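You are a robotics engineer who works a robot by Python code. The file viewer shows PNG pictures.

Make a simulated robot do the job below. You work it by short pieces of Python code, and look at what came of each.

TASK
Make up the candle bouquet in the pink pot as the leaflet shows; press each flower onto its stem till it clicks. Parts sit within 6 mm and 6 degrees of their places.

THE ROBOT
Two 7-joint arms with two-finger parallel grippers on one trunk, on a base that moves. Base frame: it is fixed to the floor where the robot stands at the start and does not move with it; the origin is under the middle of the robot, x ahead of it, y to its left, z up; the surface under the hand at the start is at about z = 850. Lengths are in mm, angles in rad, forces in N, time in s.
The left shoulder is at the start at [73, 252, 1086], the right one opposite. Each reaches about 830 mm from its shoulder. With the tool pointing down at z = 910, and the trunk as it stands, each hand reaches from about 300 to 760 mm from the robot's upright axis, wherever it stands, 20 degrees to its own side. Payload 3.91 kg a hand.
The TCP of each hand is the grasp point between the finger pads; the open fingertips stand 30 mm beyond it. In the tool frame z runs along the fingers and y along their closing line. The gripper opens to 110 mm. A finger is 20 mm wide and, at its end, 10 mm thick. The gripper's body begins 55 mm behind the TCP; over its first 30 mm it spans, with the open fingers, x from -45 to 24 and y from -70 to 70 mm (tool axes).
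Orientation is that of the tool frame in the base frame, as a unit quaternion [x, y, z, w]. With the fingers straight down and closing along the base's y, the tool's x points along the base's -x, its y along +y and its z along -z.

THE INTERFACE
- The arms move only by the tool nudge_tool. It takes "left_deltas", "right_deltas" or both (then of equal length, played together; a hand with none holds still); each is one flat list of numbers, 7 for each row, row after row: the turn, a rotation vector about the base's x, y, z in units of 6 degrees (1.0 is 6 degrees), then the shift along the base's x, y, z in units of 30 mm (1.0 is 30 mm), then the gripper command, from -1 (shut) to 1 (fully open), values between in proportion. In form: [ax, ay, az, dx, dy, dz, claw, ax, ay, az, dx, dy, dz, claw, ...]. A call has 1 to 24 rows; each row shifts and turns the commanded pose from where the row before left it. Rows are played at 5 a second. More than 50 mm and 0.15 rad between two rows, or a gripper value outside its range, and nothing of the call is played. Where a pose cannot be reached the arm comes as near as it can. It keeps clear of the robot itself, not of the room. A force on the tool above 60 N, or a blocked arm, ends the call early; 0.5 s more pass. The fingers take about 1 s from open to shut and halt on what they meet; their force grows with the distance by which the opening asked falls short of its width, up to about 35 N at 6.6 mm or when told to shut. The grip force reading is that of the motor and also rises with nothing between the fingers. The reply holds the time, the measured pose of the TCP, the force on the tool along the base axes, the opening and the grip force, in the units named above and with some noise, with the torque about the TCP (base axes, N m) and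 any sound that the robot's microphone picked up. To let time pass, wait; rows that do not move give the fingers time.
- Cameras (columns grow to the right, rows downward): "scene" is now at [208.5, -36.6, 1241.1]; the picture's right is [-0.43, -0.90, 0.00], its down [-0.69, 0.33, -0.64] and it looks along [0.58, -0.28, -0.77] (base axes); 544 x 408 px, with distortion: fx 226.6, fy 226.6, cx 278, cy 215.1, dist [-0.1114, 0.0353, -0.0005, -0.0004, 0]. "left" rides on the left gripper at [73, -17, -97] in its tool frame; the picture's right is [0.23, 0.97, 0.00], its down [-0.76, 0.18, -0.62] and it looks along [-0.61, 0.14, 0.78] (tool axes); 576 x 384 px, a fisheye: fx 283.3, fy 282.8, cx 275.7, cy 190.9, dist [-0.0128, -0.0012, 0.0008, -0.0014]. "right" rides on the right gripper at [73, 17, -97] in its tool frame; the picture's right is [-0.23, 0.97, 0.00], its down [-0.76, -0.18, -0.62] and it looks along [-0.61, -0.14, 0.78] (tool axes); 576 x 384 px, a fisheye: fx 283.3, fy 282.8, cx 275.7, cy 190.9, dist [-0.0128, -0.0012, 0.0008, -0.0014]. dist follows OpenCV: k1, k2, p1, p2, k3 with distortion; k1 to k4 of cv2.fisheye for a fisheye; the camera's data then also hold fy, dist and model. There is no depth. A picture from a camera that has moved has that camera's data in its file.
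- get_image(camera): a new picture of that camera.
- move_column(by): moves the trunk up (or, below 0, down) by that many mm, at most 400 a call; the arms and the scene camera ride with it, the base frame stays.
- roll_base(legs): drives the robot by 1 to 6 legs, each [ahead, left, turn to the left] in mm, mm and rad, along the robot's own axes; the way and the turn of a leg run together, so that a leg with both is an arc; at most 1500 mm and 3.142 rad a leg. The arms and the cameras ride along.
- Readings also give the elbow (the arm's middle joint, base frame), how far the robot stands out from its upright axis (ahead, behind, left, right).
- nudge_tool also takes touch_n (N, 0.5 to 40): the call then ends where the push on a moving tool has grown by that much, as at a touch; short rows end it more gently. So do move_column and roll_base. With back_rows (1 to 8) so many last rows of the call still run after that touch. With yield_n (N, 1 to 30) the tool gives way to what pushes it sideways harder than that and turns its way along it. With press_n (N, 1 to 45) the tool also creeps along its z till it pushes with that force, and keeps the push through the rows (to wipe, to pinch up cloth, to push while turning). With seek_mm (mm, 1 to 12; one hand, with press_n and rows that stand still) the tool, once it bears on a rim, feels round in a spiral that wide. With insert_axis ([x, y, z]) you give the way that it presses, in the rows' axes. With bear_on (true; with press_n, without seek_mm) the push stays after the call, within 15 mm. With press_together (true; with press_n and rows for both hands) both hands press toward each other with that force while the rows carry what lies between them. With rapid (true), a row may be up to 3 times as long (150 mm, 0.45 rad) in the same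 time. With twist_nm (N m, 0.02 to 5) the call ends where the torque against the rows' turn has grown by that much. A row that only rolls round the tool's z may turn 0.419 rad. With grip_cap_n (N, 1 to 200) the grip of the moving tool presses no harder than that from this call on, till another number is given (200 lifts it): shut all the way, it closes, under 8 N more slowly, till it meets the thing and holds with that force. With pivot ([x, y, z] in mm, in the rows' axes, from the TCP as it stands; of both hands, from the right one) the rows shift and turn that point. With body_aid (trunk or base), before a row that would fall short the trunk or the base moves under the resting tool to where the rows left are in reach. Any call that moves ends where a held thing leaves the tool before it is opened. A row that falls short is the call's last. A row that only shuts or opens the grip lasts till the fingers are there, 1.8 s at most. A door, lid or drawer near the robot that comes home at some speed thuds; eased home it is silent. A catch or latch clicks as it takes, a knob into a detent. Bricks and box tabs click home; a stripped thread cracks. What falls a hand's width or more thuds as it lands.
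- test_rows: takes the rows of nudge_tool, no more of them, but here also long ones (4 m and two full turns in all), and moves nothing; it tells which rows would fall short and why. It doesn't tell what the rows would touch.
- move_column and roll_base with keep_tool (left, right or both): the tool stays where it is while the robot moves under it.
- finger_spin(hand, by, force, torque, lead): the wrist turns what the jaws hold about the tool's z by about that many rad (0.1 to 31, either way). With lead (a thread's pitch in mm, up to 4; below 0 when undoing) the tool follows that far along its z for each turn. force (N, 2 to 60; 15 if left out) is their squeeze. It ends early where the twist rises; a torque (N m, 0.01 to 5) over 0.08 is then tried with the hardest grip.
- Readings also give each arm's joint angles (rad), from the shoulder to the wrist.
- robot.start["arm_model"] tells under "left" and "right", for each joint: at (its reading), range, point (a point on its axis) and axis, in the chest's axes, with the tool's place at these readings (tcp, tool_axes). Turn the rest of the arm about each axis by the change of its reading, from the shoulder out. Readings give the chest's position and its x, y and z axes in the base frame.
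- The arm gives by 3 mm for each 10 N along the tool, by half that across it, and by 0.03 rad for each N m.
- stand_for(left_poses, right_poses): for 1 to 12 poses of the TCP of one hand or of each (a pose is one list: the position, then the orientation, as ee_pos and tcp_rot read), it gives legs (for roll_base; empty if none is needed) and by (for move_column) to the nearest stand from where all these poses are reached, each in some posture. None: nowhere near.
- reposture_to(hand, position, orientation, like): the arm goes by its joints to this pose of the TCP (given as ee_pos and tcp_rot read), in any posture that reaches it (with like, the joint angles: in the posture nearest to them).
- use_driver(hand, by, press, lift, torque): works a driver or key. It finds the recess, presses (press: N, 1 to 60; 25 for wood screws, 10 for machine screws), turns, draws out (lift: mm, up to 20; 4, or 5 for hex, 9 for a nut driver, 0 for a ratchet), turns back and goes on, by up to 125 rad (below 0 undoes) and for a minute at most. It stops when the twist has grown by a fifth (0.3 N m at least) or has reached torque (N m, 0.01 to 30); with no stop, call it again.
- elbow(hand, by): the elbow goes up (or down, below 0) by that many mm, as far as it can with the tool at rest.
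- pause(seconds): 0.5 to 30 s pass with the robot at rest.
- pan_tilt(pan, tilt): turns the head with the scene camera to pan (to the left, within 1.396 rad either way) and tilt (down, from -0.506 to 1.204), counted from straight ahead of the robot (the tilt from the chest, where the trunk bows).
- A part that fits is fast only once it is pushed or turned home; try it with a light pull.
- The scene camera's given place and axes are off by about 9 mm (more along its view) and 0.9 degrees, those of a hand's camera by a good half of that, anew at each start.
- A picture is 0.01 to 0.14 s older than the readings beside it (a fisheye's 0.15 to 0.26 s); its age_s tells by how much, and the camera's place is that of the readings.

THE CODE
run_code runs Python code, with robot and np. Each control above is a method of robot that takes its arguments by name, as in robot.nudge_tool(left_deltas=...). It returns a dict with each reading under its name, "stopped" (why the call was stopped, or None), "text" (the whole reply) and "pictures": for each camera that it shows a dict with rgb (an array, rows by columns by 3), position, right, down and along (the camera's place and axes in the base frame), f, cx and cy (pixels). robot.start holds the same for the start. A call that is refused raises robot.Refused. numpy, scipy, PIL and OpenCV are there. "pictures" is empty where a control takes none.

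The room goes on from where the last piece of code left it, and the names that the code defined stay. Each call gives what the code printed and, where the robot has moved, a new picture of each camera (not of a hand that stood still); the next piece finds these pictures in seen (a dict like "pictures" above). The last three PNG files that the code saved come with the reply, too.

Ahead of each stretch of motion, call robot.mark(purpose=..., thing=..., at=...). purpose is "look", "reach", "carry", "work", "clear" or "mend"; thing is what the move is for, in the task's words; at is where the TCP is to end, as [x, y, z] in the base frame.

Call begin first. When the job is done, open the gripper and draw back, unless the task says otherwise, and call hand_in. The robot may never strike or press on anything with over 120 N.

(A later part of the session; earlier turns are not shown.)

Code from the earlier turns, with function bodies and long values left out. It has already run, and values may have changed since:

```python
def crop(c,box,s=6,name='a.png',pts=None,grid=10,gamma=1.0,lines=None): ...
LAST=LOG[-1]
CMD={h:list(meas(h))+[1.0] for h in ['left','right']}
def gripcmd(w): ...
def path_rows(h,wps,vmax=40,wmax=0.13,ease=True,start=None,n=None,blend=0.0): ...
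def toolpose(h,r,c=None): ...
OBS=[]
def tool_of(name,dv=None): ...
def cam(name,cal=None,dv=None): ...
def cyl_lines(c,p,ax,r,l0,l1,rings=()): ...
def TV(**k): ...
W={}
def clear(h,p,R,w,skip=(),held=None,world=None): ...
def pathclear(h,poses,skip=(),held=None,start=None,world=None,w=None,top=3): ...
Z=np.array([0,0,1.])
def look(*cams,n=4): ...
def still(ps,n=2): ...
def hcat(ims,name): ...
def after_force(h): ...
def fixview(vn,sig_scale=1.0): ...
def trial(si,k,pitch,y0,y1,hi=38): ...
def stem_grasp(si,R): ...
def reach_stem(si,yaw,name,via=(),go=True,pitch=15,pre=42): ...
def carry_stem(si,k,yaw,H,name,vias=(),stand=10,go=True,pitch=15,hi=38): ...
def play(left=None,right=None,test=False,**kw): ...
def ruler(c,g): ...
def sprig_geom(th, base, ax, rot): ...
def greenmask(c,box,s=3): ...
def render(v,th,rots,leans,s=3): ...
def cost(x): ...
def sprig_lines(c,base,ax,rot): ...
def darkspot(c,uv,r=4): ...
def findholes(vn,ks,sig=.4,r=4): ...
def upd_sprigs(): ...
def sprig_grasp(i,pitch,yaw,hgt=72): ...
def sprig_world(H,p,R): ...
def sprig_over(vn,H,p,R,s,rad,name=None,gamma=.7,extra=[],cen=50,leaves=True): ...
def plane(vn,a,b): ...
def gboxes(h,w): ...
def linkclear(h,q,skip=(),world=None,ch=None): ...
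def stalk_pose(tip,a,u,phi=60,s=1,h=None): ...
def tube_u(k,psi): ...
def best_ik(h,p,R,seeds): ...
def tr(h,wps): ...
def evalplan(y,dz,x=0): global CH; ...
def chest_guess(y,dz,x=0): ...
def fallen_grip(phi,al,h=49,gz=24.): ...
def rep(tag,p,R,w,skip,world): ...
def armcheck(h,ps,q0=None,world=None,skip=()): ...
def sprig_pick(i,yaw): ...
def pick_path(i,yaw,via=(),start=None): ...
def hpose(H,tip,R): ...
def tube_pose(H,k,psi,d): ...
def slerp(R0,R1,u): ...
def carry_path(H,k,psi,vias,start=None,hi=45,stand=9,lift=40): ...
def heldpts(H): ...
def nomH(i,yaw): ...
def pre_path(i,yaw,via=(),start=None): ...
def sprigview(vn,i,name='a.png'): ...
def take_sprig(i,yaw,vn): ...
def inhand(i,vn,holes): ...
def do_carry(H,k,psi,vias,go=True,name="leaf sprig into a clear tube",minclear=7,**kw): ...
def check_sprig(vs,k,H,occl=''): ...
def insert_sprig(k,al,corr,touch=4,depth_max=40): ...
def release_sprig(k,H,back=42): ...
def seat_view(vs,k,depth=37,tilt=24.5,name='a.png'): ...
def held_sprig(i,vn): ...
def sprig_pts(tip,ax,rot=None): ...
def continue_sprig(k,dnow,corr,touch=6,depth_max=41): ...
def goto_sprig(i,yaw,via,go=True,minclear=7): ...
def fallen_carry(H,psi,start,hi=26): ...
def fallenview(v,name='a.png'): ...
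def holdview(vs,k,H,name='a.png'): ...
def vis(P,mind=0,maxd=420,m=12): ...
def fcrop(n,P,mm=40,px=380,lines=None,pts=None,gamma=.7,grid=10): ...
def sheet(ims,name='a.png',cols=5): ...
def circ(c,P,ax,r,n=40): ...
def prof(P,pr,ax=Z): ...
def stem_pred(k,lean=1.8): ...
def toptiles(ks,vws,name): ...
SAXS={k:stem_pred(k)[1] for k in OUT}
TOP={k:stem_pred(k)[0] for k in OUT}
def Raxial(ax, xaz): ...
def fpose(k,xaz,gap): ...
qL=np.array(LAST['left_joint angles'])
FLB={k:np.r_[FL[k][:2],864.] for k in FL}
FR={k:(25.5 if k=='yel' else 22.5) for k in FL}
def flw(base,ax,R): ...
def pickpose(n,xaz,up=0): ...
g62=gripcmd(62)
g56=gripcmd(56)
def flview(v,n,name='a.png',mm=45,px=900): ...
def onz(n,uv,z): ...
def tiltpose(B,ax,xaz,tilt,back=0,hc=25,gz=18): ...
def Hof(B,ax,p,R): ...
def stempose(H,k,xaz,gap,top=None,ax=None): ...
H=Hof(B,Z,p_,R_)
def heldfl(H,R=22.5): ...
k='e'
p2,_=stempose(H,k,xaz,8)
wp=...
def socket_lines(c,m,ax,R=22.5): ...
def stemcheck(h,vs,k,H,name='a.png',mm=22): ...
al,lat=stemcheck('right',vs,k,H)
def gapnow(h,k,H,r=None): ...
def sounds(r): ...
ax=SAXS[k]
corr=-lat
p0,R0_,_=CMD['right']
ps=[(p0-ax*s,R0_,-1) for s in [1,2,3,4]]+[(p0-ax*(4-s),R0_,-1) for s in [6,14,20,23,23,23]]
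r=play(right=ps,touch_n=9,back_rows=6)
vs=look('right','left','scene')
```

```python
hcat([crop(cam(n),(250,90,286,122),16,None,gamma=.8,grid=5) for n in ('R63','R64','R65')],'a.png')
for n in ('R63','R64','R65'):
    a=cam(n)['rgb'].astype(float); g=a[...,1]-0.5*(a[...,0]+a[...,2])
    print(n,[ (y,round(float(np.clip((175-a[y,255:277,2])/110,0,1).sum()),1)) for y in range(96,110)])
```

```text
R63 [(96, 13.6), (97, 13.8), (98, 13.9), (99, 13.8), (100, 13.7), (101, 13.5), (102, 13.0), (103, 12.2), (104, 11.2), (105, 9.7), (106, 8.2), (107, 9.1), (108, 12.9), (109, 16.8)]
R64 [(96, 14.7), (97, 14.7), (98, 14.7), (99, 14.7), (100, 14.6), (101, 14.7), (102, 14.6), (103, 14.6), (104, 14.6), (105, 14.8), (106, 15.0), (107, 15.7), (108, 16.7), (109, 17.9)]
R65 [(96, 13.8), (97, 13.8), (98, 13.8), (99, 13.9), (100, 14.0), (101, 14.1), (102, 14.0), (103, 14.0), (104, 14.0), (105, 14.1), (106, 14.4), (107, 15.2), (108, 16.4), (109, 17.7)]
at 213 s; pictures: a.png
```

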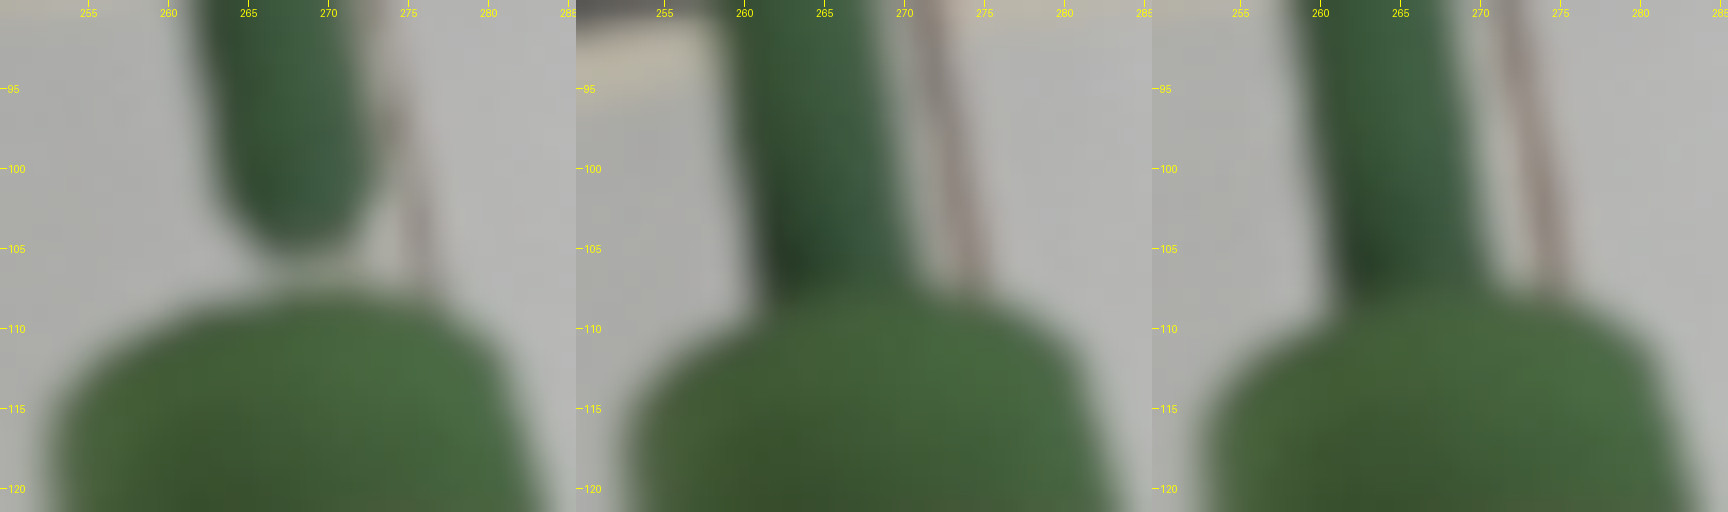

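```python
def setdown(h,k,H,name,R=22.5,gopen=None,seat=-12.0,back=44):
    gopen=g56 if gopen is None else gopen
    ax=SAXS[k]; p0,R0_,_=CMD[h]; g,l=gapnow(h,k,H); D=g-seat; z=R0_[:,2]
    ps=[(p0-ax*s,R0_,-1) for s in [4,D*.6,D-3,D-1,D+1,D+2.5]]
    r=play(**{h:ps},touch_n=3); g2,l2=gapnow(h,k,H); print('seated at',g2,l2,sounds(r))
    if g2>seat+2.5: print('NOT DOWN'); return None
    p0,R0_,_=CMD[h]; p1=p0+ax*.5
    robot.mark(purpose="clear",thing=name,at=[float(x) for x in p1-z*back])
    ps=[(p1,R0_,gopen),(p1,R0_,gopen),(p1-z*8,R0_,gopen),(p1-z*24,R0_,gopen),(p1-z*(back-6),R0_,gopen),(p1-z*back,R0_,gopen),(p1-z*back,R0_,gopen)]
    r=play(**{h:ps}); print(sounds(r)); W['fl'+k]=flw(TOP[k]-SAXS[k]*12,SAXS[k],R)
    return look('right','left','scene')
def flcheck(vs,k,R=22.5,name='a.png',mm=45):
    m=TOP[k]-SAXS[k]*12; ax=SAXS[k]
    sheet([fcrop(n,TOP[k]+ax*5,mm=mm,px=600,lines=lambda c:socket_lines(c,m,ax,R)+cyl_lines(c,TOP[k],ax,2.75,-60,-12,[]),pts=[m+ax*43.5],grid=10) for n in vs],name,len(vs))
vs=setdown('right','e',H,"pink flower on its green stem")
if vs: flcheck(vs,'e')
```

```text
t 214.5 stopped: stopped in row 6 (right hand): the force on the tool changed by as much as was asked; the commanded pose now lies on the row's line, as far along as the tool got
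right pos [ 444.4 -333.7 1078.5] cmd-err [-0.93  0.29  1.3 ] rot err [ 0.24 -0.13 -0.3 ] F [-0.5, -0.1, 0.7] M [0.05, -0.06, -0.01] w 42.5 gf 20.8 q [1.272, 1.0, -1.086, 1.813, 2.051, -1.117, -1.005]
  >> right joints allow a turn about the tool's z of: [4.189, -2.094]
  >> stopped in row 6 (right hand): the force on the tool changed by as much as was asked; the commanded pose now lies on the row's line, as far along as the tool got
  (re-synced right )
seated at -11.771890235418887 [-0.8   0.58  0.16] []
t 216.5 stopped: None
right pos [ 446.4 -369.1 1105.8] cmd-err [ 1.01 -0.54 -0.13] rot err [ 0.24 -0.13 -0.3 ] F [0.2, -0.6, 0.4] M [-0.04, 0.01, 0.0] w 56.2 gf 0.1 q [1.293, 1.059, -1.031, 1.785, 2.121, -1.206, -1.042]
  >> right joints allow a turn about the tool's z of: [4.189, -2.094]
[]
views ['R66', 'L66', 'S66']
at 217 s; pictures: scene, right, a.png
```

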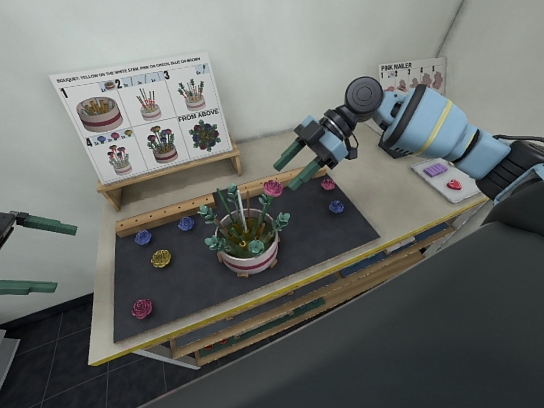

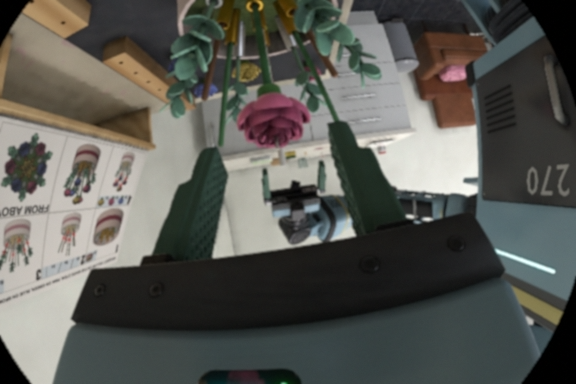

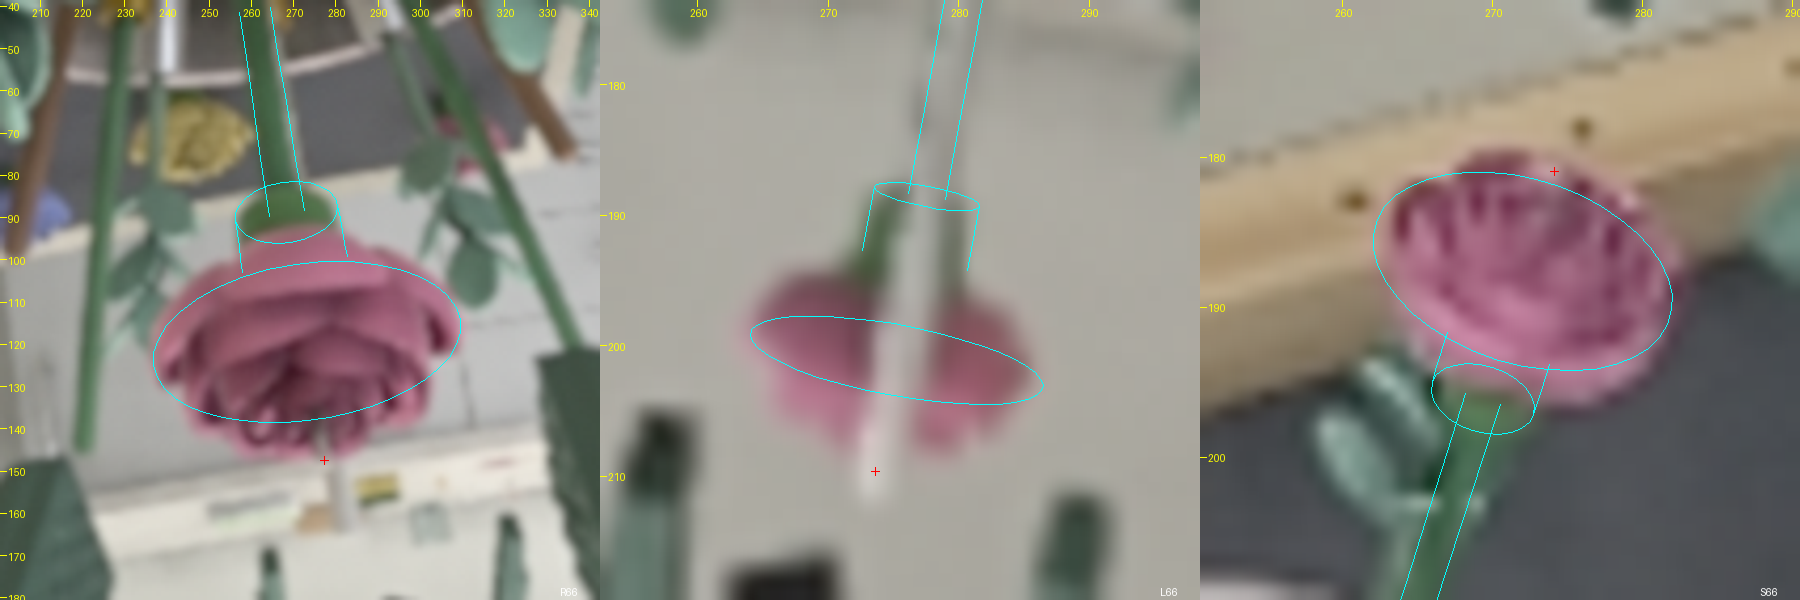

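```python
def Hnom(tilt,gz=17,hc=26):
    p,R=tiltpose(np.zeros(3),Z,0,tilt,gz=gz,hc=hc); return Hof(np.zeros(3),Z,p,R)
seedsR=[np.array(LAST['right_joint angles']),[1.8,.63,-2.1,1.4,1.9,-.5,.5],[1.8,.3,-1.6,1.1,1.9,-1.6,-1.2]]
seedsL=[qL,[1.9,.1,-1.6,1.5,1.6,-1.4,0],[1.3,.6,-1.2,1.6,2.,-1.2,-1.]]
def search(h,k,xazs,tilts,world=None,w=54):
    for tilt in tilts:
        Hn=Hnom(tilt)
        for xaz in xazs:
            pe,Re=stempose(Hn,k,xaz,-13); c=[x for x in clear(h,pe,Re,w,skip=['stem'+k],world=world)]; c2=clear(h,pe-Re[:,2]*25,Re,w,skip=['stem'+k],world=world)
            ph,_=stempose(Hn,k,xaz,22); b=best_ik(h,ph,Re,seedsR if h=='right' else seedsL); b2=best_ik(h,pe,Re,[b[1]]) if b else None
            print(k,tilt,xaz,[(round(float(x[0]),1),)+x[1:] for x in c[:2]],round(float(c2[0][0]),1),None if not b2 else (round(b[0],2),b[1].round(1),round(linkclear(h,b2[1],world=world)[0][0])))
search('right','d',(238,268,298,328),(0,15,25))
search('right','c',(178,208,238,268,298),(0,15,30))
```

```text
d 0 238 [(23.9, 'sprC', 'tip-'), (24.1, 'sprD', 'tip-')] 31.8 (np.float64(0.38), array([ 1.8,  0.4, -1.6,  1.2,  1.9, -1.6, -0.2]), 109)
d 0 268 [(8.0, 'sprC', 'tip-'), (12.0, 'fle', 'fin+')] 16.6 (np.float64(0.38), array([ 1.8,  0.4, -1.6,  1.2,  1.9, -1.6, -0.7]), 109)
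d 0 298 [(3.7, 'sprC', 'tip-'), (7.2, 'fle', 'fin+')] 15.2 (np.float64(0.37), array([ 1.8,  0.4, -1.6,  1.2,  1.9, -1.6, -1.3]), 108)
d 0 328 [(4.5, 'sprD', 'tip+'), (4.9, 'sprC', 'tip-')] 16.1 (np.float64(0.36), array([ 1.8,  0.4, -1.6,  1.2,  1.9, -1.6, -1.8]), 108)
d 15 238 [(22.1, 'sprC', 'tip-'), (24.3, 'stemo', 'tip+')] 25.1 (np.float64(0.59), array([ 1.7,  0.6, -1.5,  1.4,  1.9, -1.4, -0.2]), 104)
d 15 268 [(5.6, 'sprC', 'tip-'), (6.2, 'fle', 'fin+')] 10.4 (np.float64(0.48), array([ 1.7,  0.6, -1.5,  1.3,  2. , -1.5, -0.8]), 107)
d 15 298 [(3.7, 'sprC', 'tip-'), (7.2, 'fle', 'fin+')] 15.2 (np.float64(0.34), array([ 1.7,  0.5, -1.5,  1.1,  2. , -1.7, -1.3]), 106)
d 15 328 [(6.1, 'sprD', 'tip+'), (6.6, 'sprC', 'tip-')] 17.1 (np.float64(0.21), array([ 1.7,  0.4, -1.5,  1. ,  2. , -1.8, -1.9]), 102)
d 25 238 [(18.3, 'fle', 'fin+'), (20.6, 'sprC', 'tip-')] 18.3 (np.float64(0.75), array([ 1.7,  0.7, -1.4,  1.6,  1.9, -1.3, -0.2]), 98)
d 25 268 [(2.1, 'fle', 'fin+'), (4.8, 'sprC', 'tip-')] 5.0 (np.float64(0.55), array([ 1.6,  0.6, -1.3,  1.3,  2. , -1.5, -0.8]), 106)
d 25 298 [(3.7, 'sprC', 'tip-'), (7.2, 'fle', 'fin+')] 15.2 (np.float64(0.31), array([ 1.6,  0.5, -1.4,  1.1,  2.1, -1.7, -1.4]), 104)
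d 25 328 [(6.6, 'sprD', 'tip+'), (7.1, 'sprC', 'tip-')] 14.6 (np.float64(0.07), array([ 1.7,  0.3, -1.5,  0.8,  2.1, -1.9, -2. ]), 91)
c 0 178 [(26.9, 'sprB', 'tip+'), (33.1, 'sprC', 'tip-')] 51.7 (np.float64(0.19), array([ 1.9,  0. , -1.8,  0.9,  1.9, -1.8,  0.9]), 126)
c 0 208 [(25.6, 'sprC', 'tip-'), (27.4, 'sprB', 'tip+')] 50.1 (np.float64(0.19), array([ 1.9,  0. , -1.8,  0.9,  1.9, -1.8,  0.3]), 126)
c 0 238 [(25.1, 'sprC', 'tip-'), (34.6, 'sprB', 'tip+')] 49.9 (np.float64(0.19), array([ 1.9,  0. , -1.7,  0.9,  1.9, -1.8, -0.2]), 126)
c 0 268 [(26.6, 'sprC', 'tip-'), (34.3, 'stemo', 'tip+')] 41.3 (np.float64(0.18), array([ 1.9,  0. , -1.7,  0.9,  1.9, -1.8, -0.7]), 126)
c 0 298 [(33.2, 'stemo', 'tip+'), (34.8, 'stemo', 'fin+')] 40.4 (np.float64(0.18), array([ 1.9,  0. , -1.7,  0.9,  1.9, -1.8, -1.2]), 126)
c 15 178 [(25.0, 'sprB', 'tip+'), (33.8, 'sprC', 'tip-')] 49.4 (np.float64(0.39), array([ 2. ,  0.2, -1.8,  1.2,  1.8, -1.6,  1. ]), 129)
c 15 208 [(27.6, 'sprC', 'tip-'), (29.3, 'sprB', 'tip+')] 52.3 (np.float64(0.43), array([ 1.9,  0.2, -1.7,  1.3,  1.8, -1.6,  0.5]), 129)
c 15 238 [(23.0, 'sprC', 'tip-'), (35.3, 'sprB', 'tip+')] 47.6 (np.float64(0.41), array([ 1.9,  0.3, -1.6,  1.2,  1.9, -1.6, -0.1]), 128)
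c 15 268 [(26.3, 'sprC', 'tip-'), (33.9, 'stemo', 'fin+')] 38.7 (np.float64(0.33), array([ 1.9,  0.2, -1.6,  1. ,  1.9, -1.7, -0.7]), 122)
c 15 298 [(33.0, 'stemo', 'tip+'), (34.9, 'stemo', 'fin+')] 40.5 (np.float64(0.19), array([ 1.8,  0.1, -1.6,  0.8,  2. , -1.8, -1.3]), 116)
c 30 178 [(23.7, 'sprB', 'tip+'), (35.9, 'sprC', 'tip-')] 46.0 (np.float64(0.52), array([ 2. ,  0.2, -1.8,  1.5,  1.5, -1.5,  1.2]), 121)
c 30 208 [(26.6, 'sprC', 'tip-'), (28.4, 'sprB', 'tip+')] 51.4 (np.float64(0.65), array([ 1.9,  0.4, -1.7,  1.5,  1.6, -1.4,  0.7]), 119)
c 30 238 [(22.0, 'sprC', 'tip-'), (37.5, 'sprB', 'tip+')] 44.2 (np.float64(0.64), array([ 1.8,  0.4, -1.5,  1.4,  1.8, -1.4,  0. ]), 116)
c 30 268 [(27.5, 'sprC', 'tip-'), (30.3, 'stemo', 'fin+')] 36.4 (np.float64(0.47), array([ 1.8,  0.4, -1.5,  1.2,  2. , -1.5, -0.6]), 108)
c 30 298 [(32.4, 'stemo', 'tip+'), (35.0, 'stemo', 'fin+')] 40.5 (np.float64(0.18), array([ 1.8,  0.2, -1.5,  0.8,  2.1, -1.8, -1.3]), 98)
at 217 s; pictures: none, as the robot has not moved
```

```python
for n in ('blue3','pink3'): FLB[n][2]=862.5; W[n]=flw(FLB[n],Z,22.5)
def goto_flower(h,n,xaz,tilt,vias,go=True,gop=None,thing=None,vmax=32,wmax=.12,both=None):
    gop=g62 if gop is None else gop
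    pg,Rg=tiltpose(FLB[n],Z,xaz,tilt,gz=17,hc=26); zg=Rg[:,2]; R=CMD[h][1]
    wp=[(np.array(P,float),slerp(R,Rg,u),gop) for P,u in vias]+[(pg-zg*70,Rg,gop),(pg-zg*42,Rg,gop)]
    ps=path_rows(h,wp,vmax=vmax,wmax=wmax,blend=.6); pc=pathclear(h,ps+[(pg,Rg,gop)],top=6); ac=armcheck(h,ps+[(pg,Rg,gop)]); t=tr(h,ps+[(pg,Rg,gop)]); print(len(ps),pc,ac,t)
    if not go or pc[0][0]<4 or ac['link'][0]<20 or 'every row' not in t or len(ps)>22: print('NOT PLAYED'); return None
    robot.mark(purpose="reach",thing=thing,at=[float(x) for x in pg])
    r=play(**{h:still(ps,2)}); print(sounds(r),linkclear(h,r[h+'_joint angles'])[:1])
    vs=look('right','left','scene'); v=vs[0 if h=='right' else 1]
    findholes(v,['g%d'%j for j in range(1,7)]+['s%d'%j for j in range(1,8)],r=4)
    if any(o[0]==v for o in OBS): print(fixview(v))
    flview2([v,vs[2]],n); return vs
def flview2(vv,n,name='a.png',mm=38,px=800):
    B=FLB[n]; sheet([fcrop(x,B+Z*24,mm=mm,px=px,lines=prof(B,[(0,7.7),(25.5,FR[n])]),pts=[B+Z*43.3],grid=5) for x in vv],name,len(vv))
p,R,_=CMD['right']
vs=goto_flower('right','blue3',245,25,[(p+np.array([0,-45,15]),.1),([435,-500,1060],.6)],thing="blue candle flower")
```

```text
11 [(6.5, 'mat', 'tip+', 11), (6.5, 'mat', 'tip-', 11), (8.5, 'blue3', 'tip+', 11), (8.5, 'blue3', 'tip-', 11), (15.5, 'blue3', 'fin+', 11), (15.5, 'blue3', 'fin-', 11)] {'margin': (0.72, 'j6', 1), 'link': (133, 'blue3', 'fore', 11), 'bad': [], 'q': array([ 1.03,  1.19, -1.14,  1.59,  1.66, -1.03, -0.9 ])} every row is in reach
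t 219.2 stopped: None
right pos [ 446.3 -559.2  941.9] cmd-err [ 0.44  1.41 -0.07] rot err [ 0.14 -0.14  0.22] F [1.0, 0.0, 0.3] M [0.02, 0.0, 0.0] w 61.1 gf 0.0 q [1.124, 1.272, -1.182, 1.648, 1.721, -1.068, -0.901]
  >> right joints allow a turn about the tool's z of: [3.84, -2.094]
[] [(175.52982907265556, 'blue3', 'fore')]
views ['R67', 'L67', 'S67']
R67 {'g5': (0.1, -0.6), 'g6': (1.1, -0.6)}
[ 0.09 -0.36  0.61 -0.   -0.02 -0.01]
at 219 s; pictures: scene, right, a.png
```

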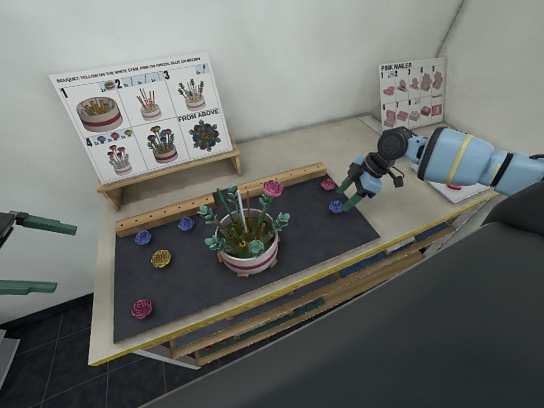

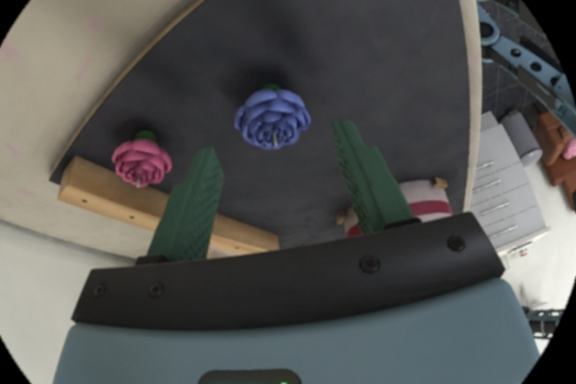

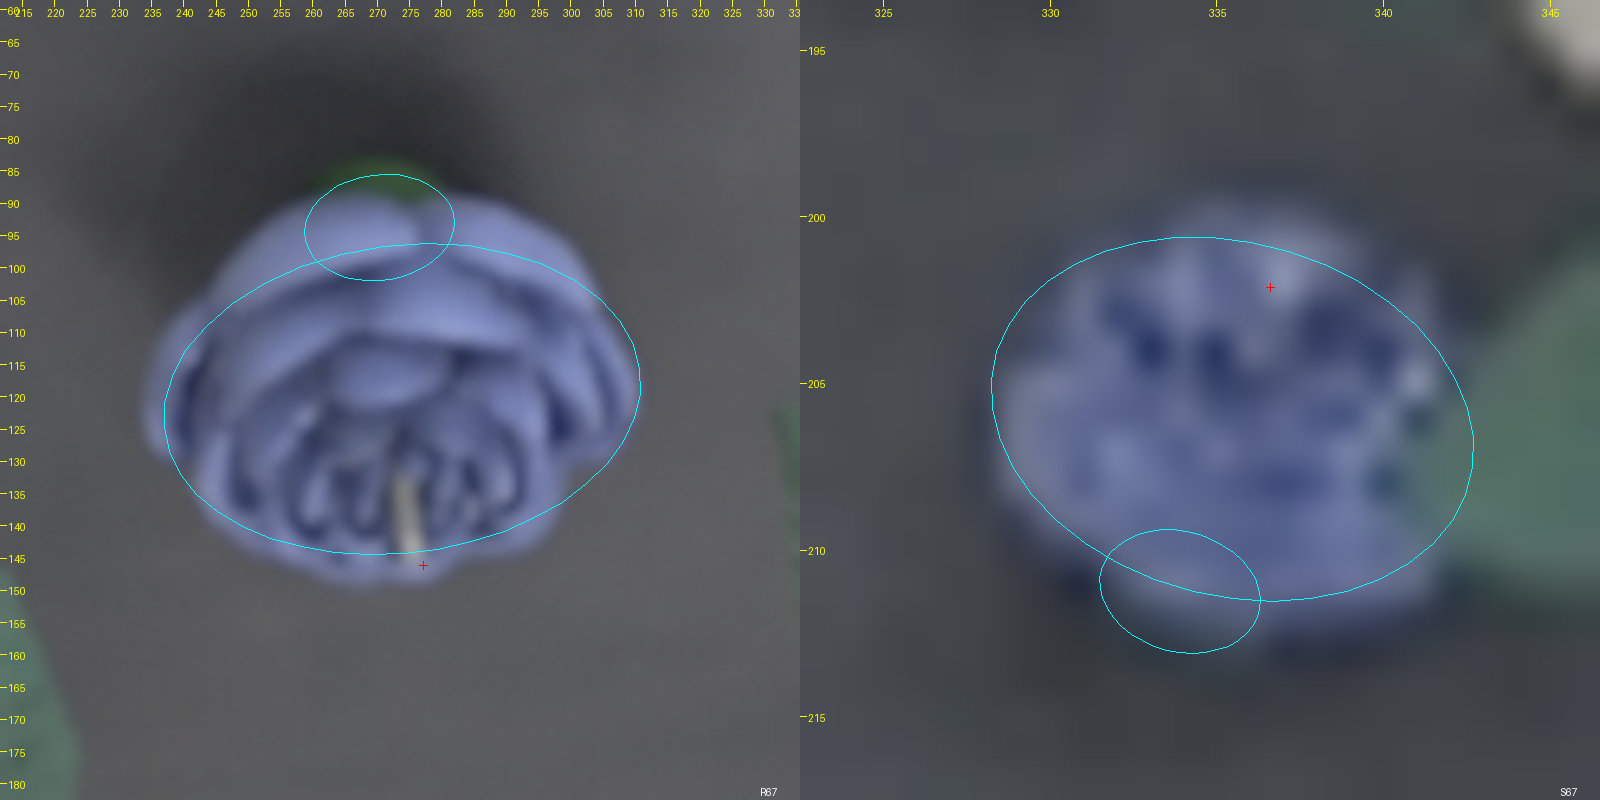

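```python
print(onz('R67',(275.5,144.8),905.5), TV(R67=(275.5,144.8),L6=(60.3,170.5),L12=(43,114)))
FLB['blue3'][:2]=onz('R67',(275.5,144.8),905.5)[:2]; FLB['blue3'][2]=862.2
def take_flower(h,n,xaz,tilt,v,gop=None,gmid=None,cap=25):
    gop=g62 if gop is None else gop; gmid=g56 if gmid is None else gmid
    pg,Rg=tiltpose(FLB[n],Z,xaz,tilt,gz=17,hc=26); zg=Rg[:,2]
    p_,R_=tool_of(v); print('actual-cmd',p_-CMD[h][0]); CMD[h][0]=p_
    ps=[(pg-zg*30,Rg,gop),(pg-zg*13,Rg,gop),(pg-zg*3,Rg,gmid),(pg,Rg,gmid),(pg,Rg,-1.0),(pg,Rg,-1.0)]
    r=play(**{h:ps},grip_cap_n=cap); print(sounds(r))
    vs=look('right','left','scene'); gv=vs[0 if h=='right' else 1]
    findholes(gv,['g%d'%j for j in range(1,7)]+['s%d'%j for j in range(1,8)],r=4)
    if any(o[0]==gv for o in OBS): print(fixview(gv))
    flview2([gv],n,px=900,mm=32); return gv
gv=take_flower('right','blue3',245,25,vs[0])
```

```text
[ 456.51 -539.45  905.5 ] (array([ 456.68, -539.81,  906.03]), array([0.8 , 0.88, 0.92]))
actual-cmd [0.55 0.8  0.42]
t 221.5 stopped: None
right pos [ 452.9 -548.   903.3] cmd-err [-0.57 -2.04 -0.31] rot err [ 0.14 -0.14  0.22] F [-0.3, 0.3, 1.1] M [-0.01, 0.0, 0.0] w 42.6 gf 20.4 q [1.075, 1.201, -1.199, 1.588, 1.679, -1.005, -0.908]
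  >> right joints allow a turn about the tool's z of: [3.84, -2.094]
[]
views ['R68', 'L68', 'S68']
R68 {'g5': (-0.5, -1.1), 'g6': (0.4, -0.6)}
[-0.16  0.02  0.64  0.01 -0.02  0.  ]
at 222 s; pictures: scene, right, a.png
```

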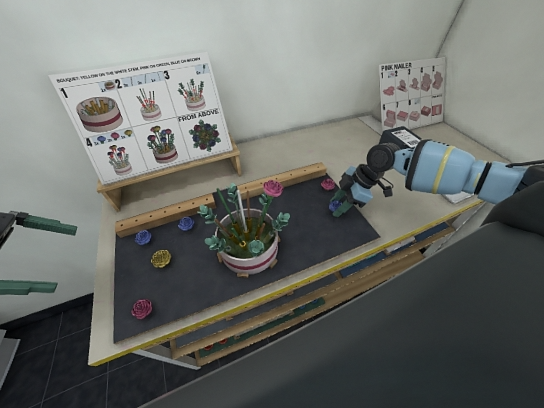

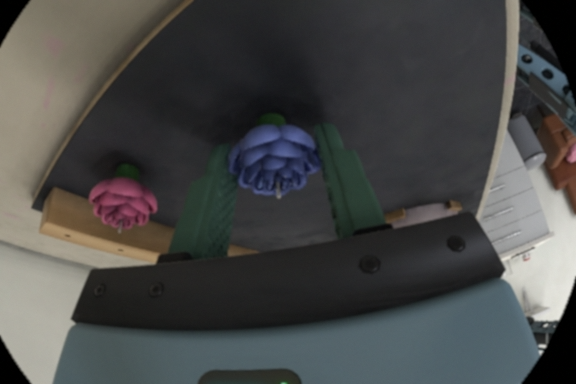

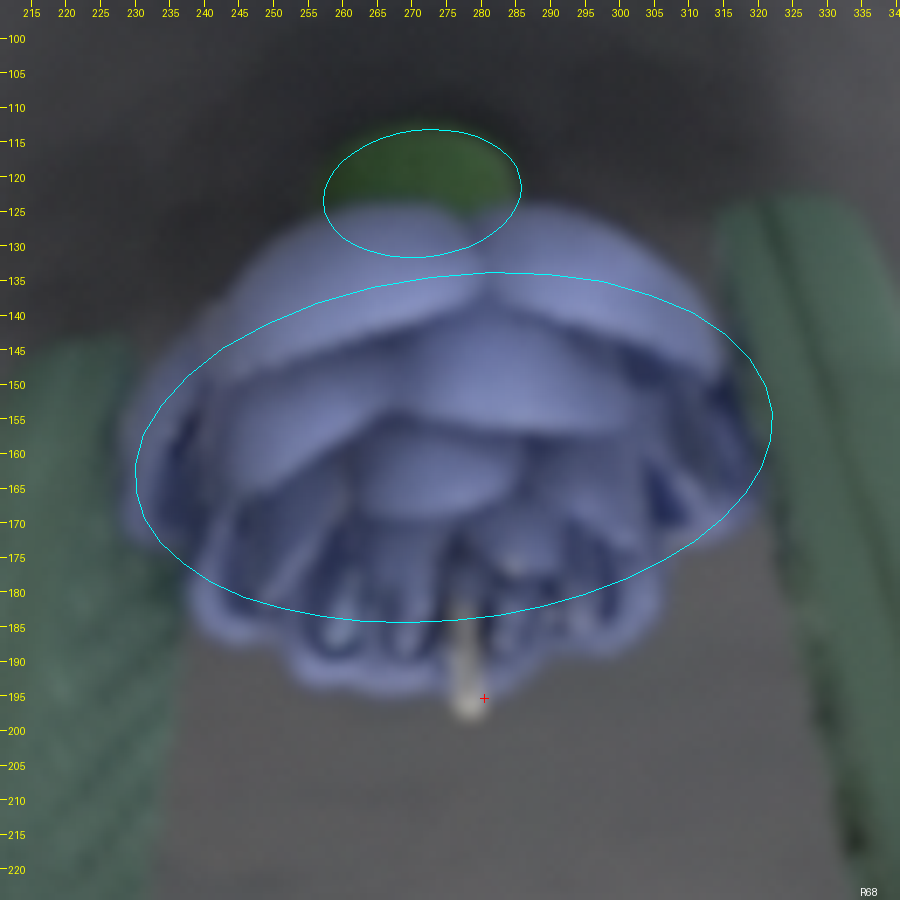

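```python
def carry_flower(h,n,H,k,xaz,vias,go=True,thing=None,R=22.5,lift=30,hi=26,vmax=30,wmax=.115,minc=9):
    p,R0,_=CMD[h]; p1,R1=stempose(H,k,xaz,hi); p2,_=stempose(H,k,xaz,8); pe,Re=stempose(H,k,xaz,-14)
    wp=[(p+Z*lift,R0,-1)]+[(np.array(P,float),slerp(R0,R1,u),-1) for P,u in vias]+[(p1,R1,-1),(p2,R1,-1)]
    ps=path_rows(h,wp,vmax=vmax,wmax=wmax,blend=.6)
    pc=[c for c in pathclear(h,ps,held=heldfl(H,R),w=2*R-2,top=9) if not(c[1]=='mat' and c[3]==0) and not(c[1]=='stem'+k and c[2]=='held' and c[3]>=len(ps)-2)]
    ac=armcheck(h,ps+[(pe,Re,-1)]); t=tr(h,ps+[(pe,Re,-1),(pe-Re[:,2]*44,Re,-1)]); print(len(ps),pc[:5],ac,t,p1)
    if not go or pc[0][0]<minc or ac['link'][0]<20 or 'every row' not in t or len(ps)>22: print('NOT PLAYED'); return None
    robot.mark(purpose="carry",thing=thing,at=[float(x) for x in p2])
    r=play(**{h:still(ps,2)}); print(sounds(r),linkclear(h,r[h+'_joint angles'])[:1])
    return look('right','left','scene')
p_,R_=tool_of(gv); H=Hof(FLB['blue3'],Z,p_,R_); print(H); CMD['right'][0]=p_; W.pop('blue3')
H['tip']+=np.array([.3,-.3,0])
vs=carry_flower('right','blue3',H,'d',230,[([490,-480,1020],.3),([530,-350,1095],.85)],thing="blue flower to a brown stem")
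if vs: al,lat=stemcheck('right',vs,'d',H)
```

```text
{'tip': array([ 9.95,  0.63, 41.26]), 'ax': array([-0.43, -0.  , -0.9 ])}
14 [(25.5, 'stemd', 'tip+', 13), (25.9, 'stemd', 'tip-', 13), (28.5, 'fle', 'tip+', 11), (30.0, 'fle', 'held', 13), (30.2, 'fle', 'fin+', 13)] {'margin': (0.58, 'j6', 10), 'link': (94, 'fle', 'fore', 14), 'bad': [], 'q': array([ 1.47,  0.71, -1.24,  1.64,  1.63, -1.31,  0.06])} every row is in reach [ 513.49 -296.4  1089.82]
t 224.9 stopped: None
right pos [ 507.7 -291.4 1073. ] cmd-err [-1.47  2.27  0.44] rot err [-0.06 -0.2   0.08] F [0.4, 0.1, -0.2] M [-0.03, 0.0, 0.01] w 42.6 gf 20.6 q [1.499, 0.7, -1.22, 1.63, 1.642, -1.353, 0.061]
  >> right joints allow a turn about the tool's z of: [2.967, -2.967]
[] [(113.73645034216915, 'fle', 'fore')]
views ['R69', 'L69', 'S69']
gap 7.914417841539163 lat [-0.77  1.94  0.5 ] axis err [0.1  0.18 0.  ]
at 225 s; pictures: scene, right, a.png
```

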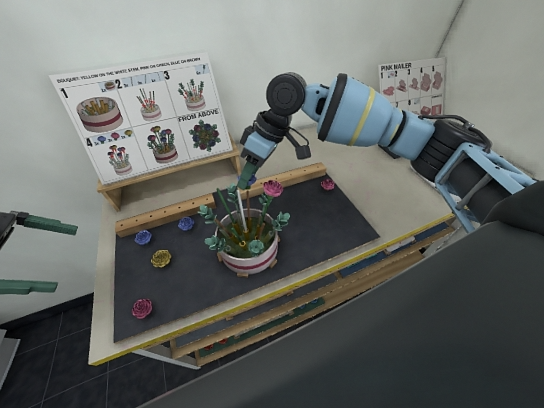

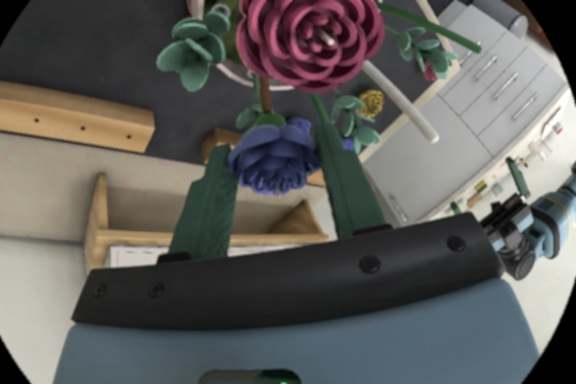

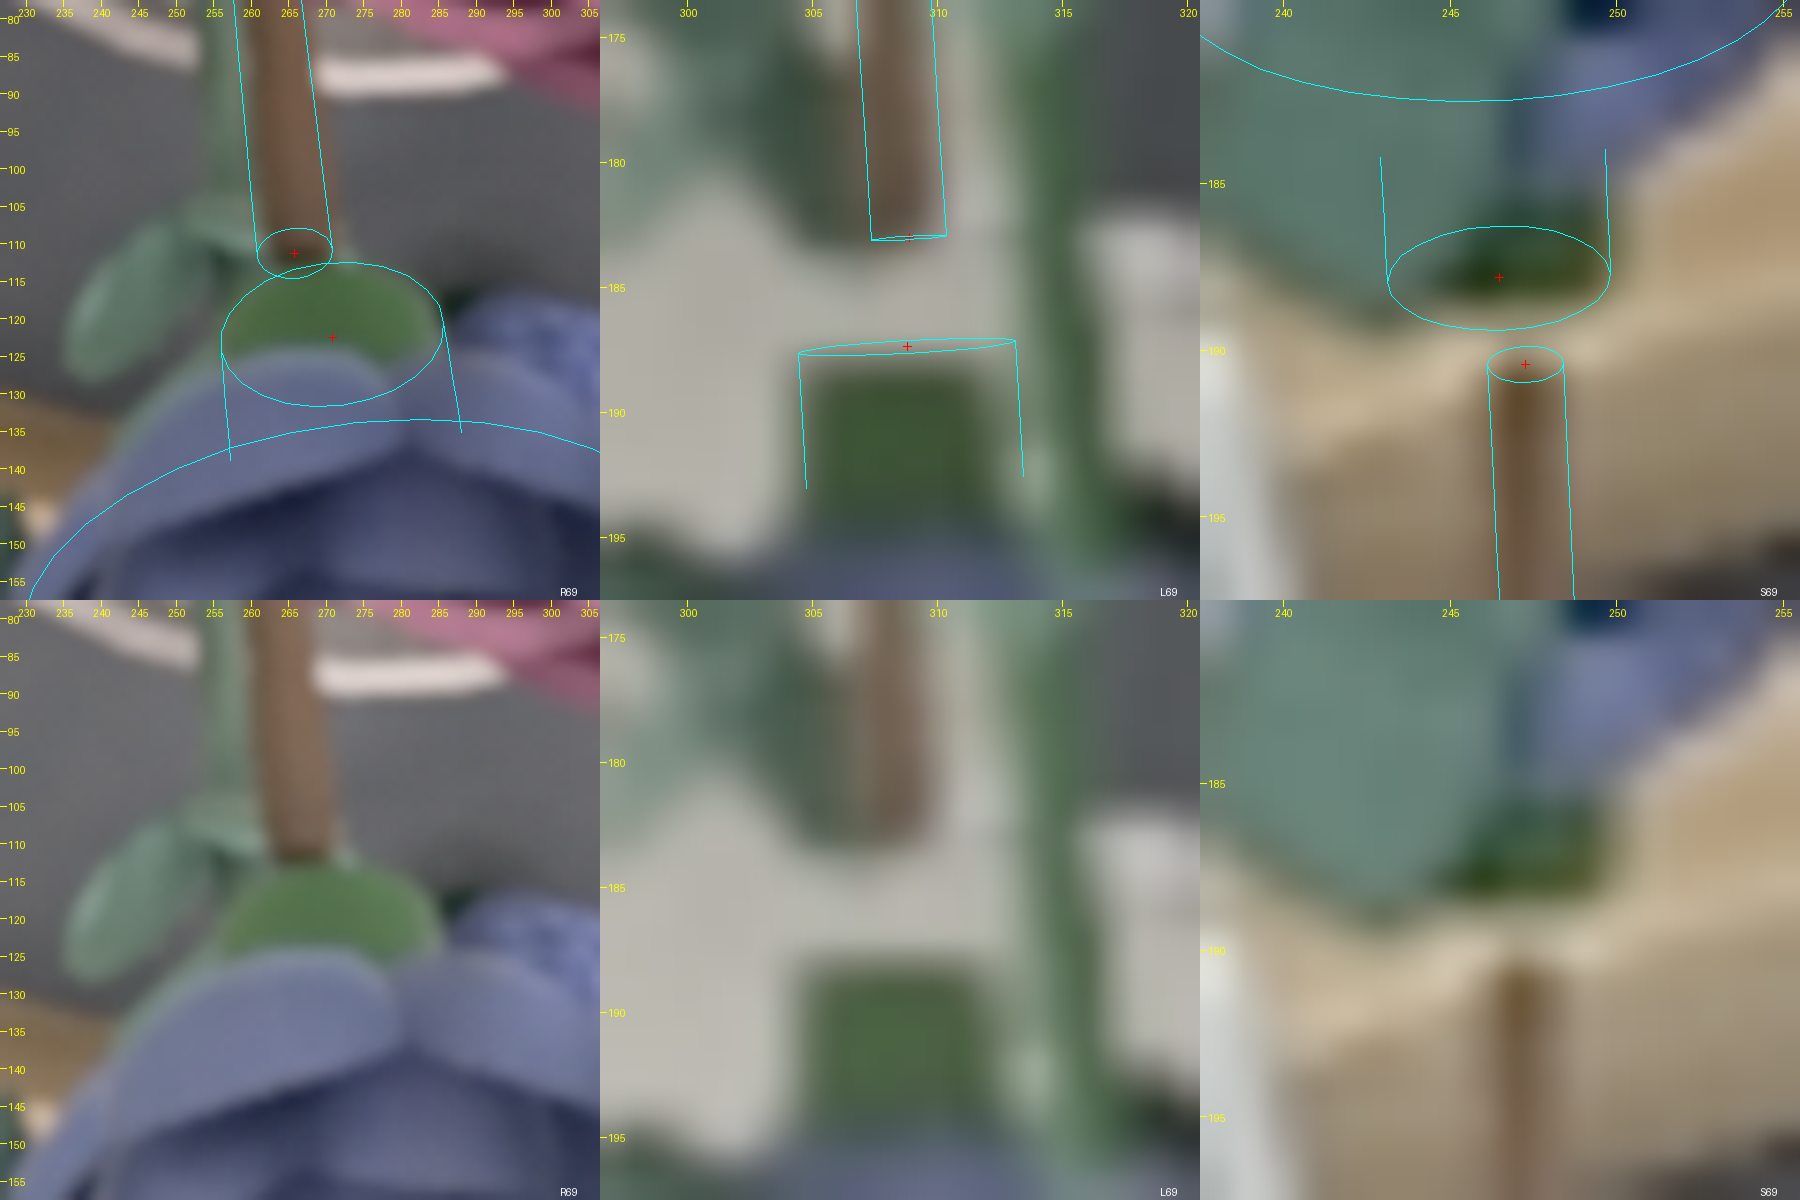

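```python
def press_flower(h,k,H,al,corr,thing,touch=8):
    ax=SAXS[k]; p0,R0_,_=CMD[h]; corr=np.array(corr,float); corr-=ax*(corr@ax); D=al+12
    dn=[2,6,11,D-4,D-2,D,D+2,D+4,D+6]; E=dn[-1]
    ps=[(p0+corr-ax*s,R0_,-1) for s in dn]+[(p0+corr-ax*(E-s),R0_,-1) for s in [6,14,20,22,22,22]]
    robot.mark(purpose="work",thing=thing,at=[float(x) for x in p0+corr-ax*D])
    r=play(**{h:ps},touch_n=touch,back_rows=6); print(gapnow(h,k,H),sounds(r))
    CMD[h][0]=toolpose(h,r)[0]
    vs=look('right','left','scene'); stemcheck(h,vs,k,H); return vs
vs=press_flower('right','d',H,al,-lat*.8,"press the blue flower onto the brown stem till it clicks, then a light pull")
```

```text
t 228.5 stopped: None
right pos [ 507.5 -292.6 1067.6] cmd-err [-1.34  2.03 -0.81] rot err [-0.07 -0.16 -0.06] F [0.9, 0.0, -0.7] M [0.03, 0.03, 0.02] w 42.6 gf 20.6 q [1.482, 0.703, -1.213, 1.634, 1.634, -1.349, 0.058]
  >> right joints allow a turn about the tool's z of: [2.967, -2.967]
  >> a touch in row 10; it went on from row 11
  >> heard: snap
(np.float64(2.5237181031519804), array([-0.16, -0.16,  0.01])) ['heard: snap']
views ['R70', 'L70', 'S70']
gap 2.6409278723110097 lat [-0.23 -0.09  0.04] axis err [0.04 0.15 0.01]
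at 229 s; pictures: scene, right, a.png
```

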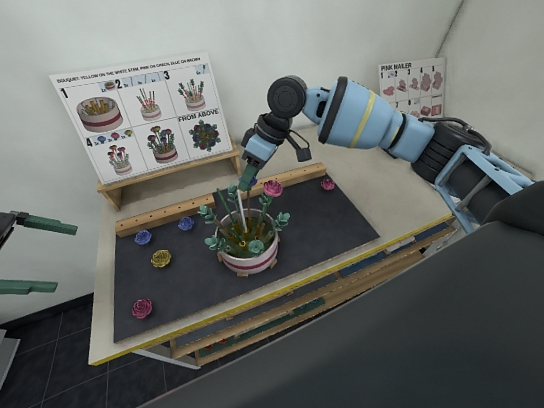

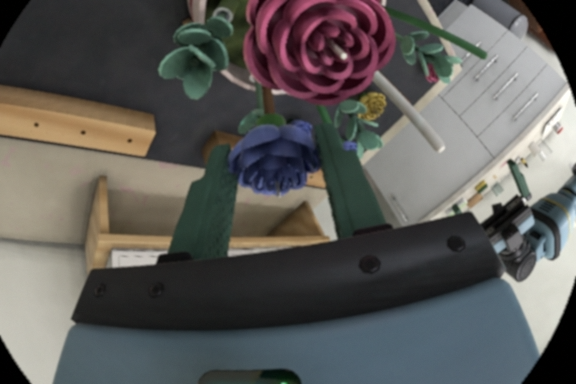

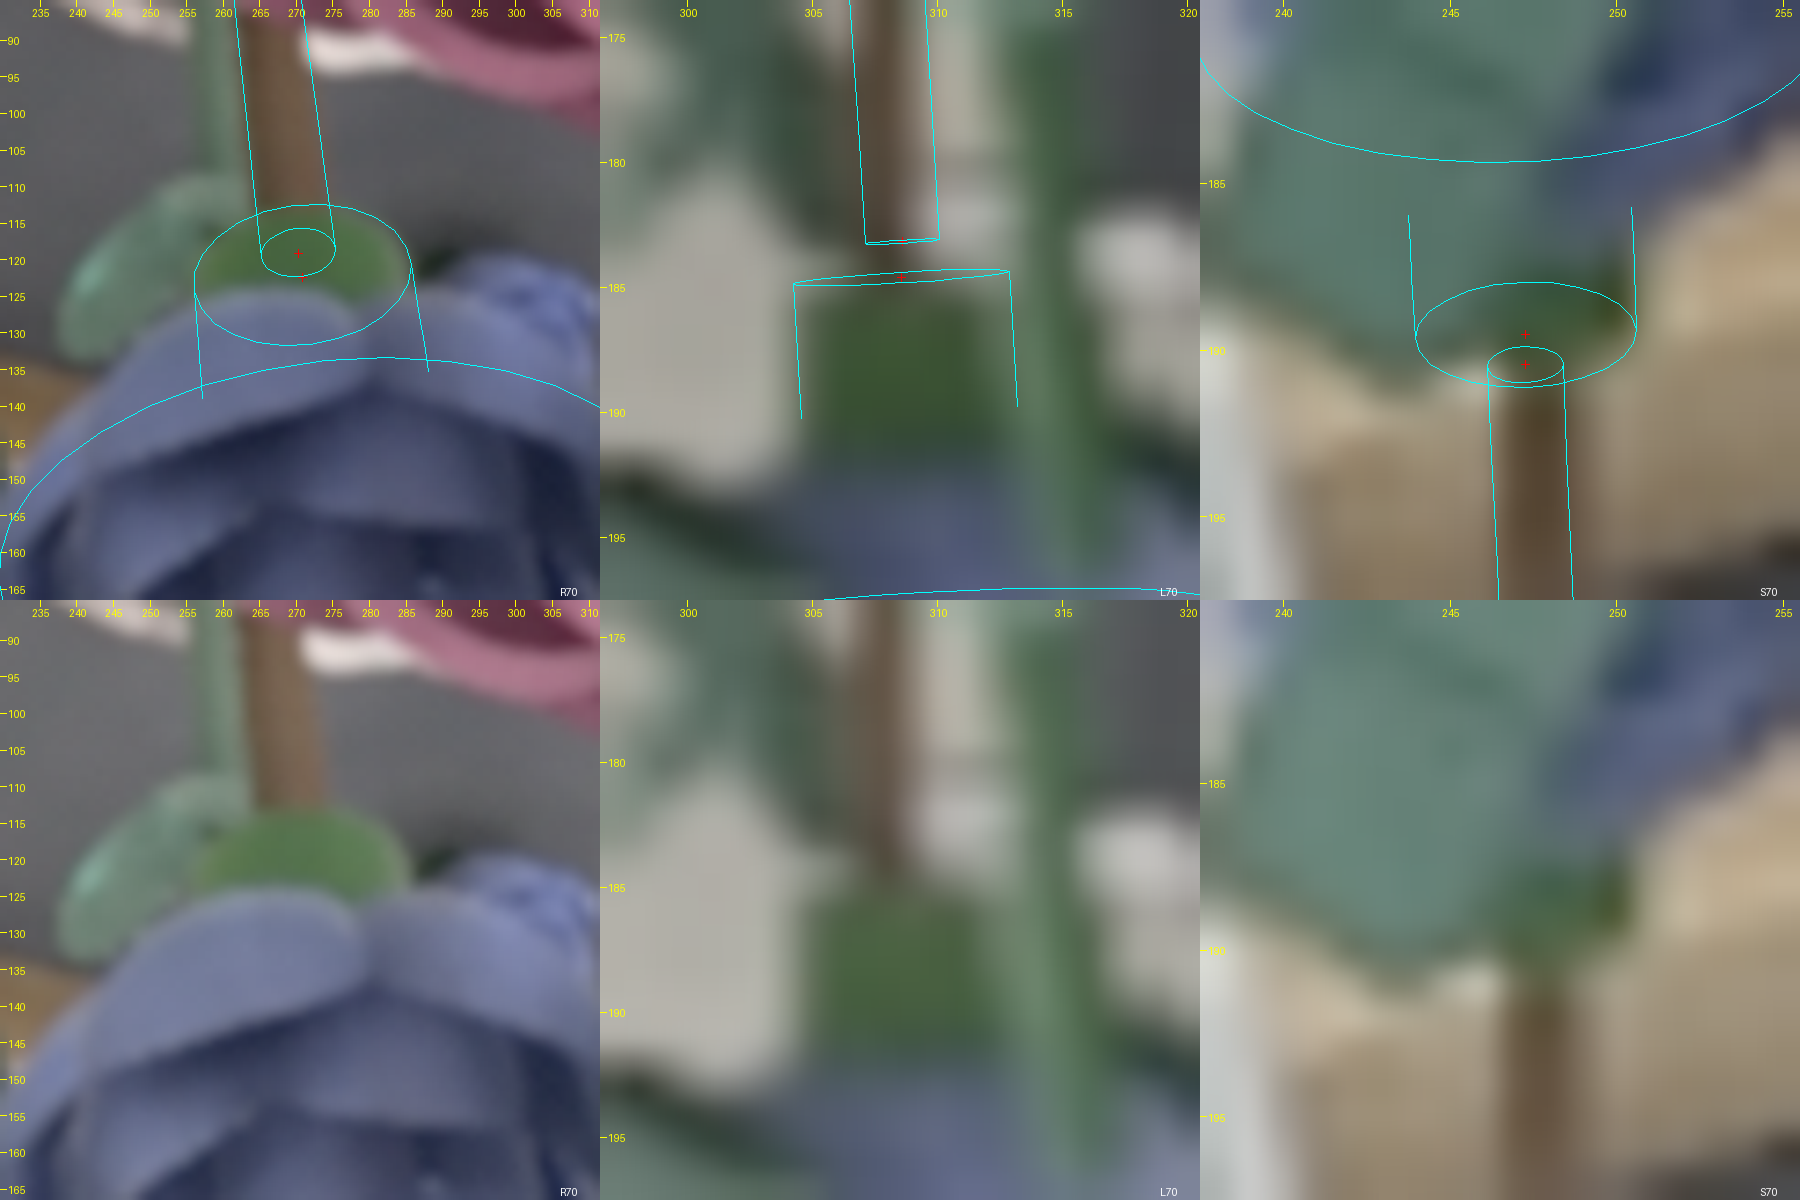

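```python
vs=setdown('right','d',H,"blue flower on its brown stem",seat=-12.5,gopen=gripcmd(54))
if vs: flcheck(vs,'d')
```

```text
t 230.6 stopped: stopped in row 6 (right hand): the force on the tool changed by as much as was asked; the commanded pose now lies on the row's line, as far along as the tool got
right pos [ 503.9 -291.8 1053.5] cmd-err [ 0.54 -1.5   2.95] rot err [ 0.   -0.28 -0.04] F [0.0, 1.0, 0.7] M [0.04, 0.01, -0.03] w 42.6 gf 19.8 q [1.454, 0.707, -1.22, 1.648, 1.613, -1.325, 0.061]
  >> right joints allow a turn about the tool's z of: [2.967, -2.967]
  >> stopped in row 6 (right hand): the force on the tool changed by as much as was asked; the commanded pose now lies on the row's line, as far along as the tool got
  (re-synced right )
seated at -12.359825145604715 [-0.11 -1.15 -0.15] []
t 232.6 stopped: None
right pos [ 501.4 -312.1 1092.2] cmd-err [-0.3   0.15 -0.08] rot err [ 0.   -0.28 -0.04] F [-0.4, -0.3, -0.1] M [0.02, -0.03, 0.02] w 53.6 gf 0.0 q [1.503, 0.75, -1.173, 1.665, 1.67, -1.398, 0.054]
  >> right joints allow a turn about the tool's z of: [2.967, -2.967]
[]
views ['R71', 'L71', 'S71']
at 233 s; pictures: scene, right, a.png
```

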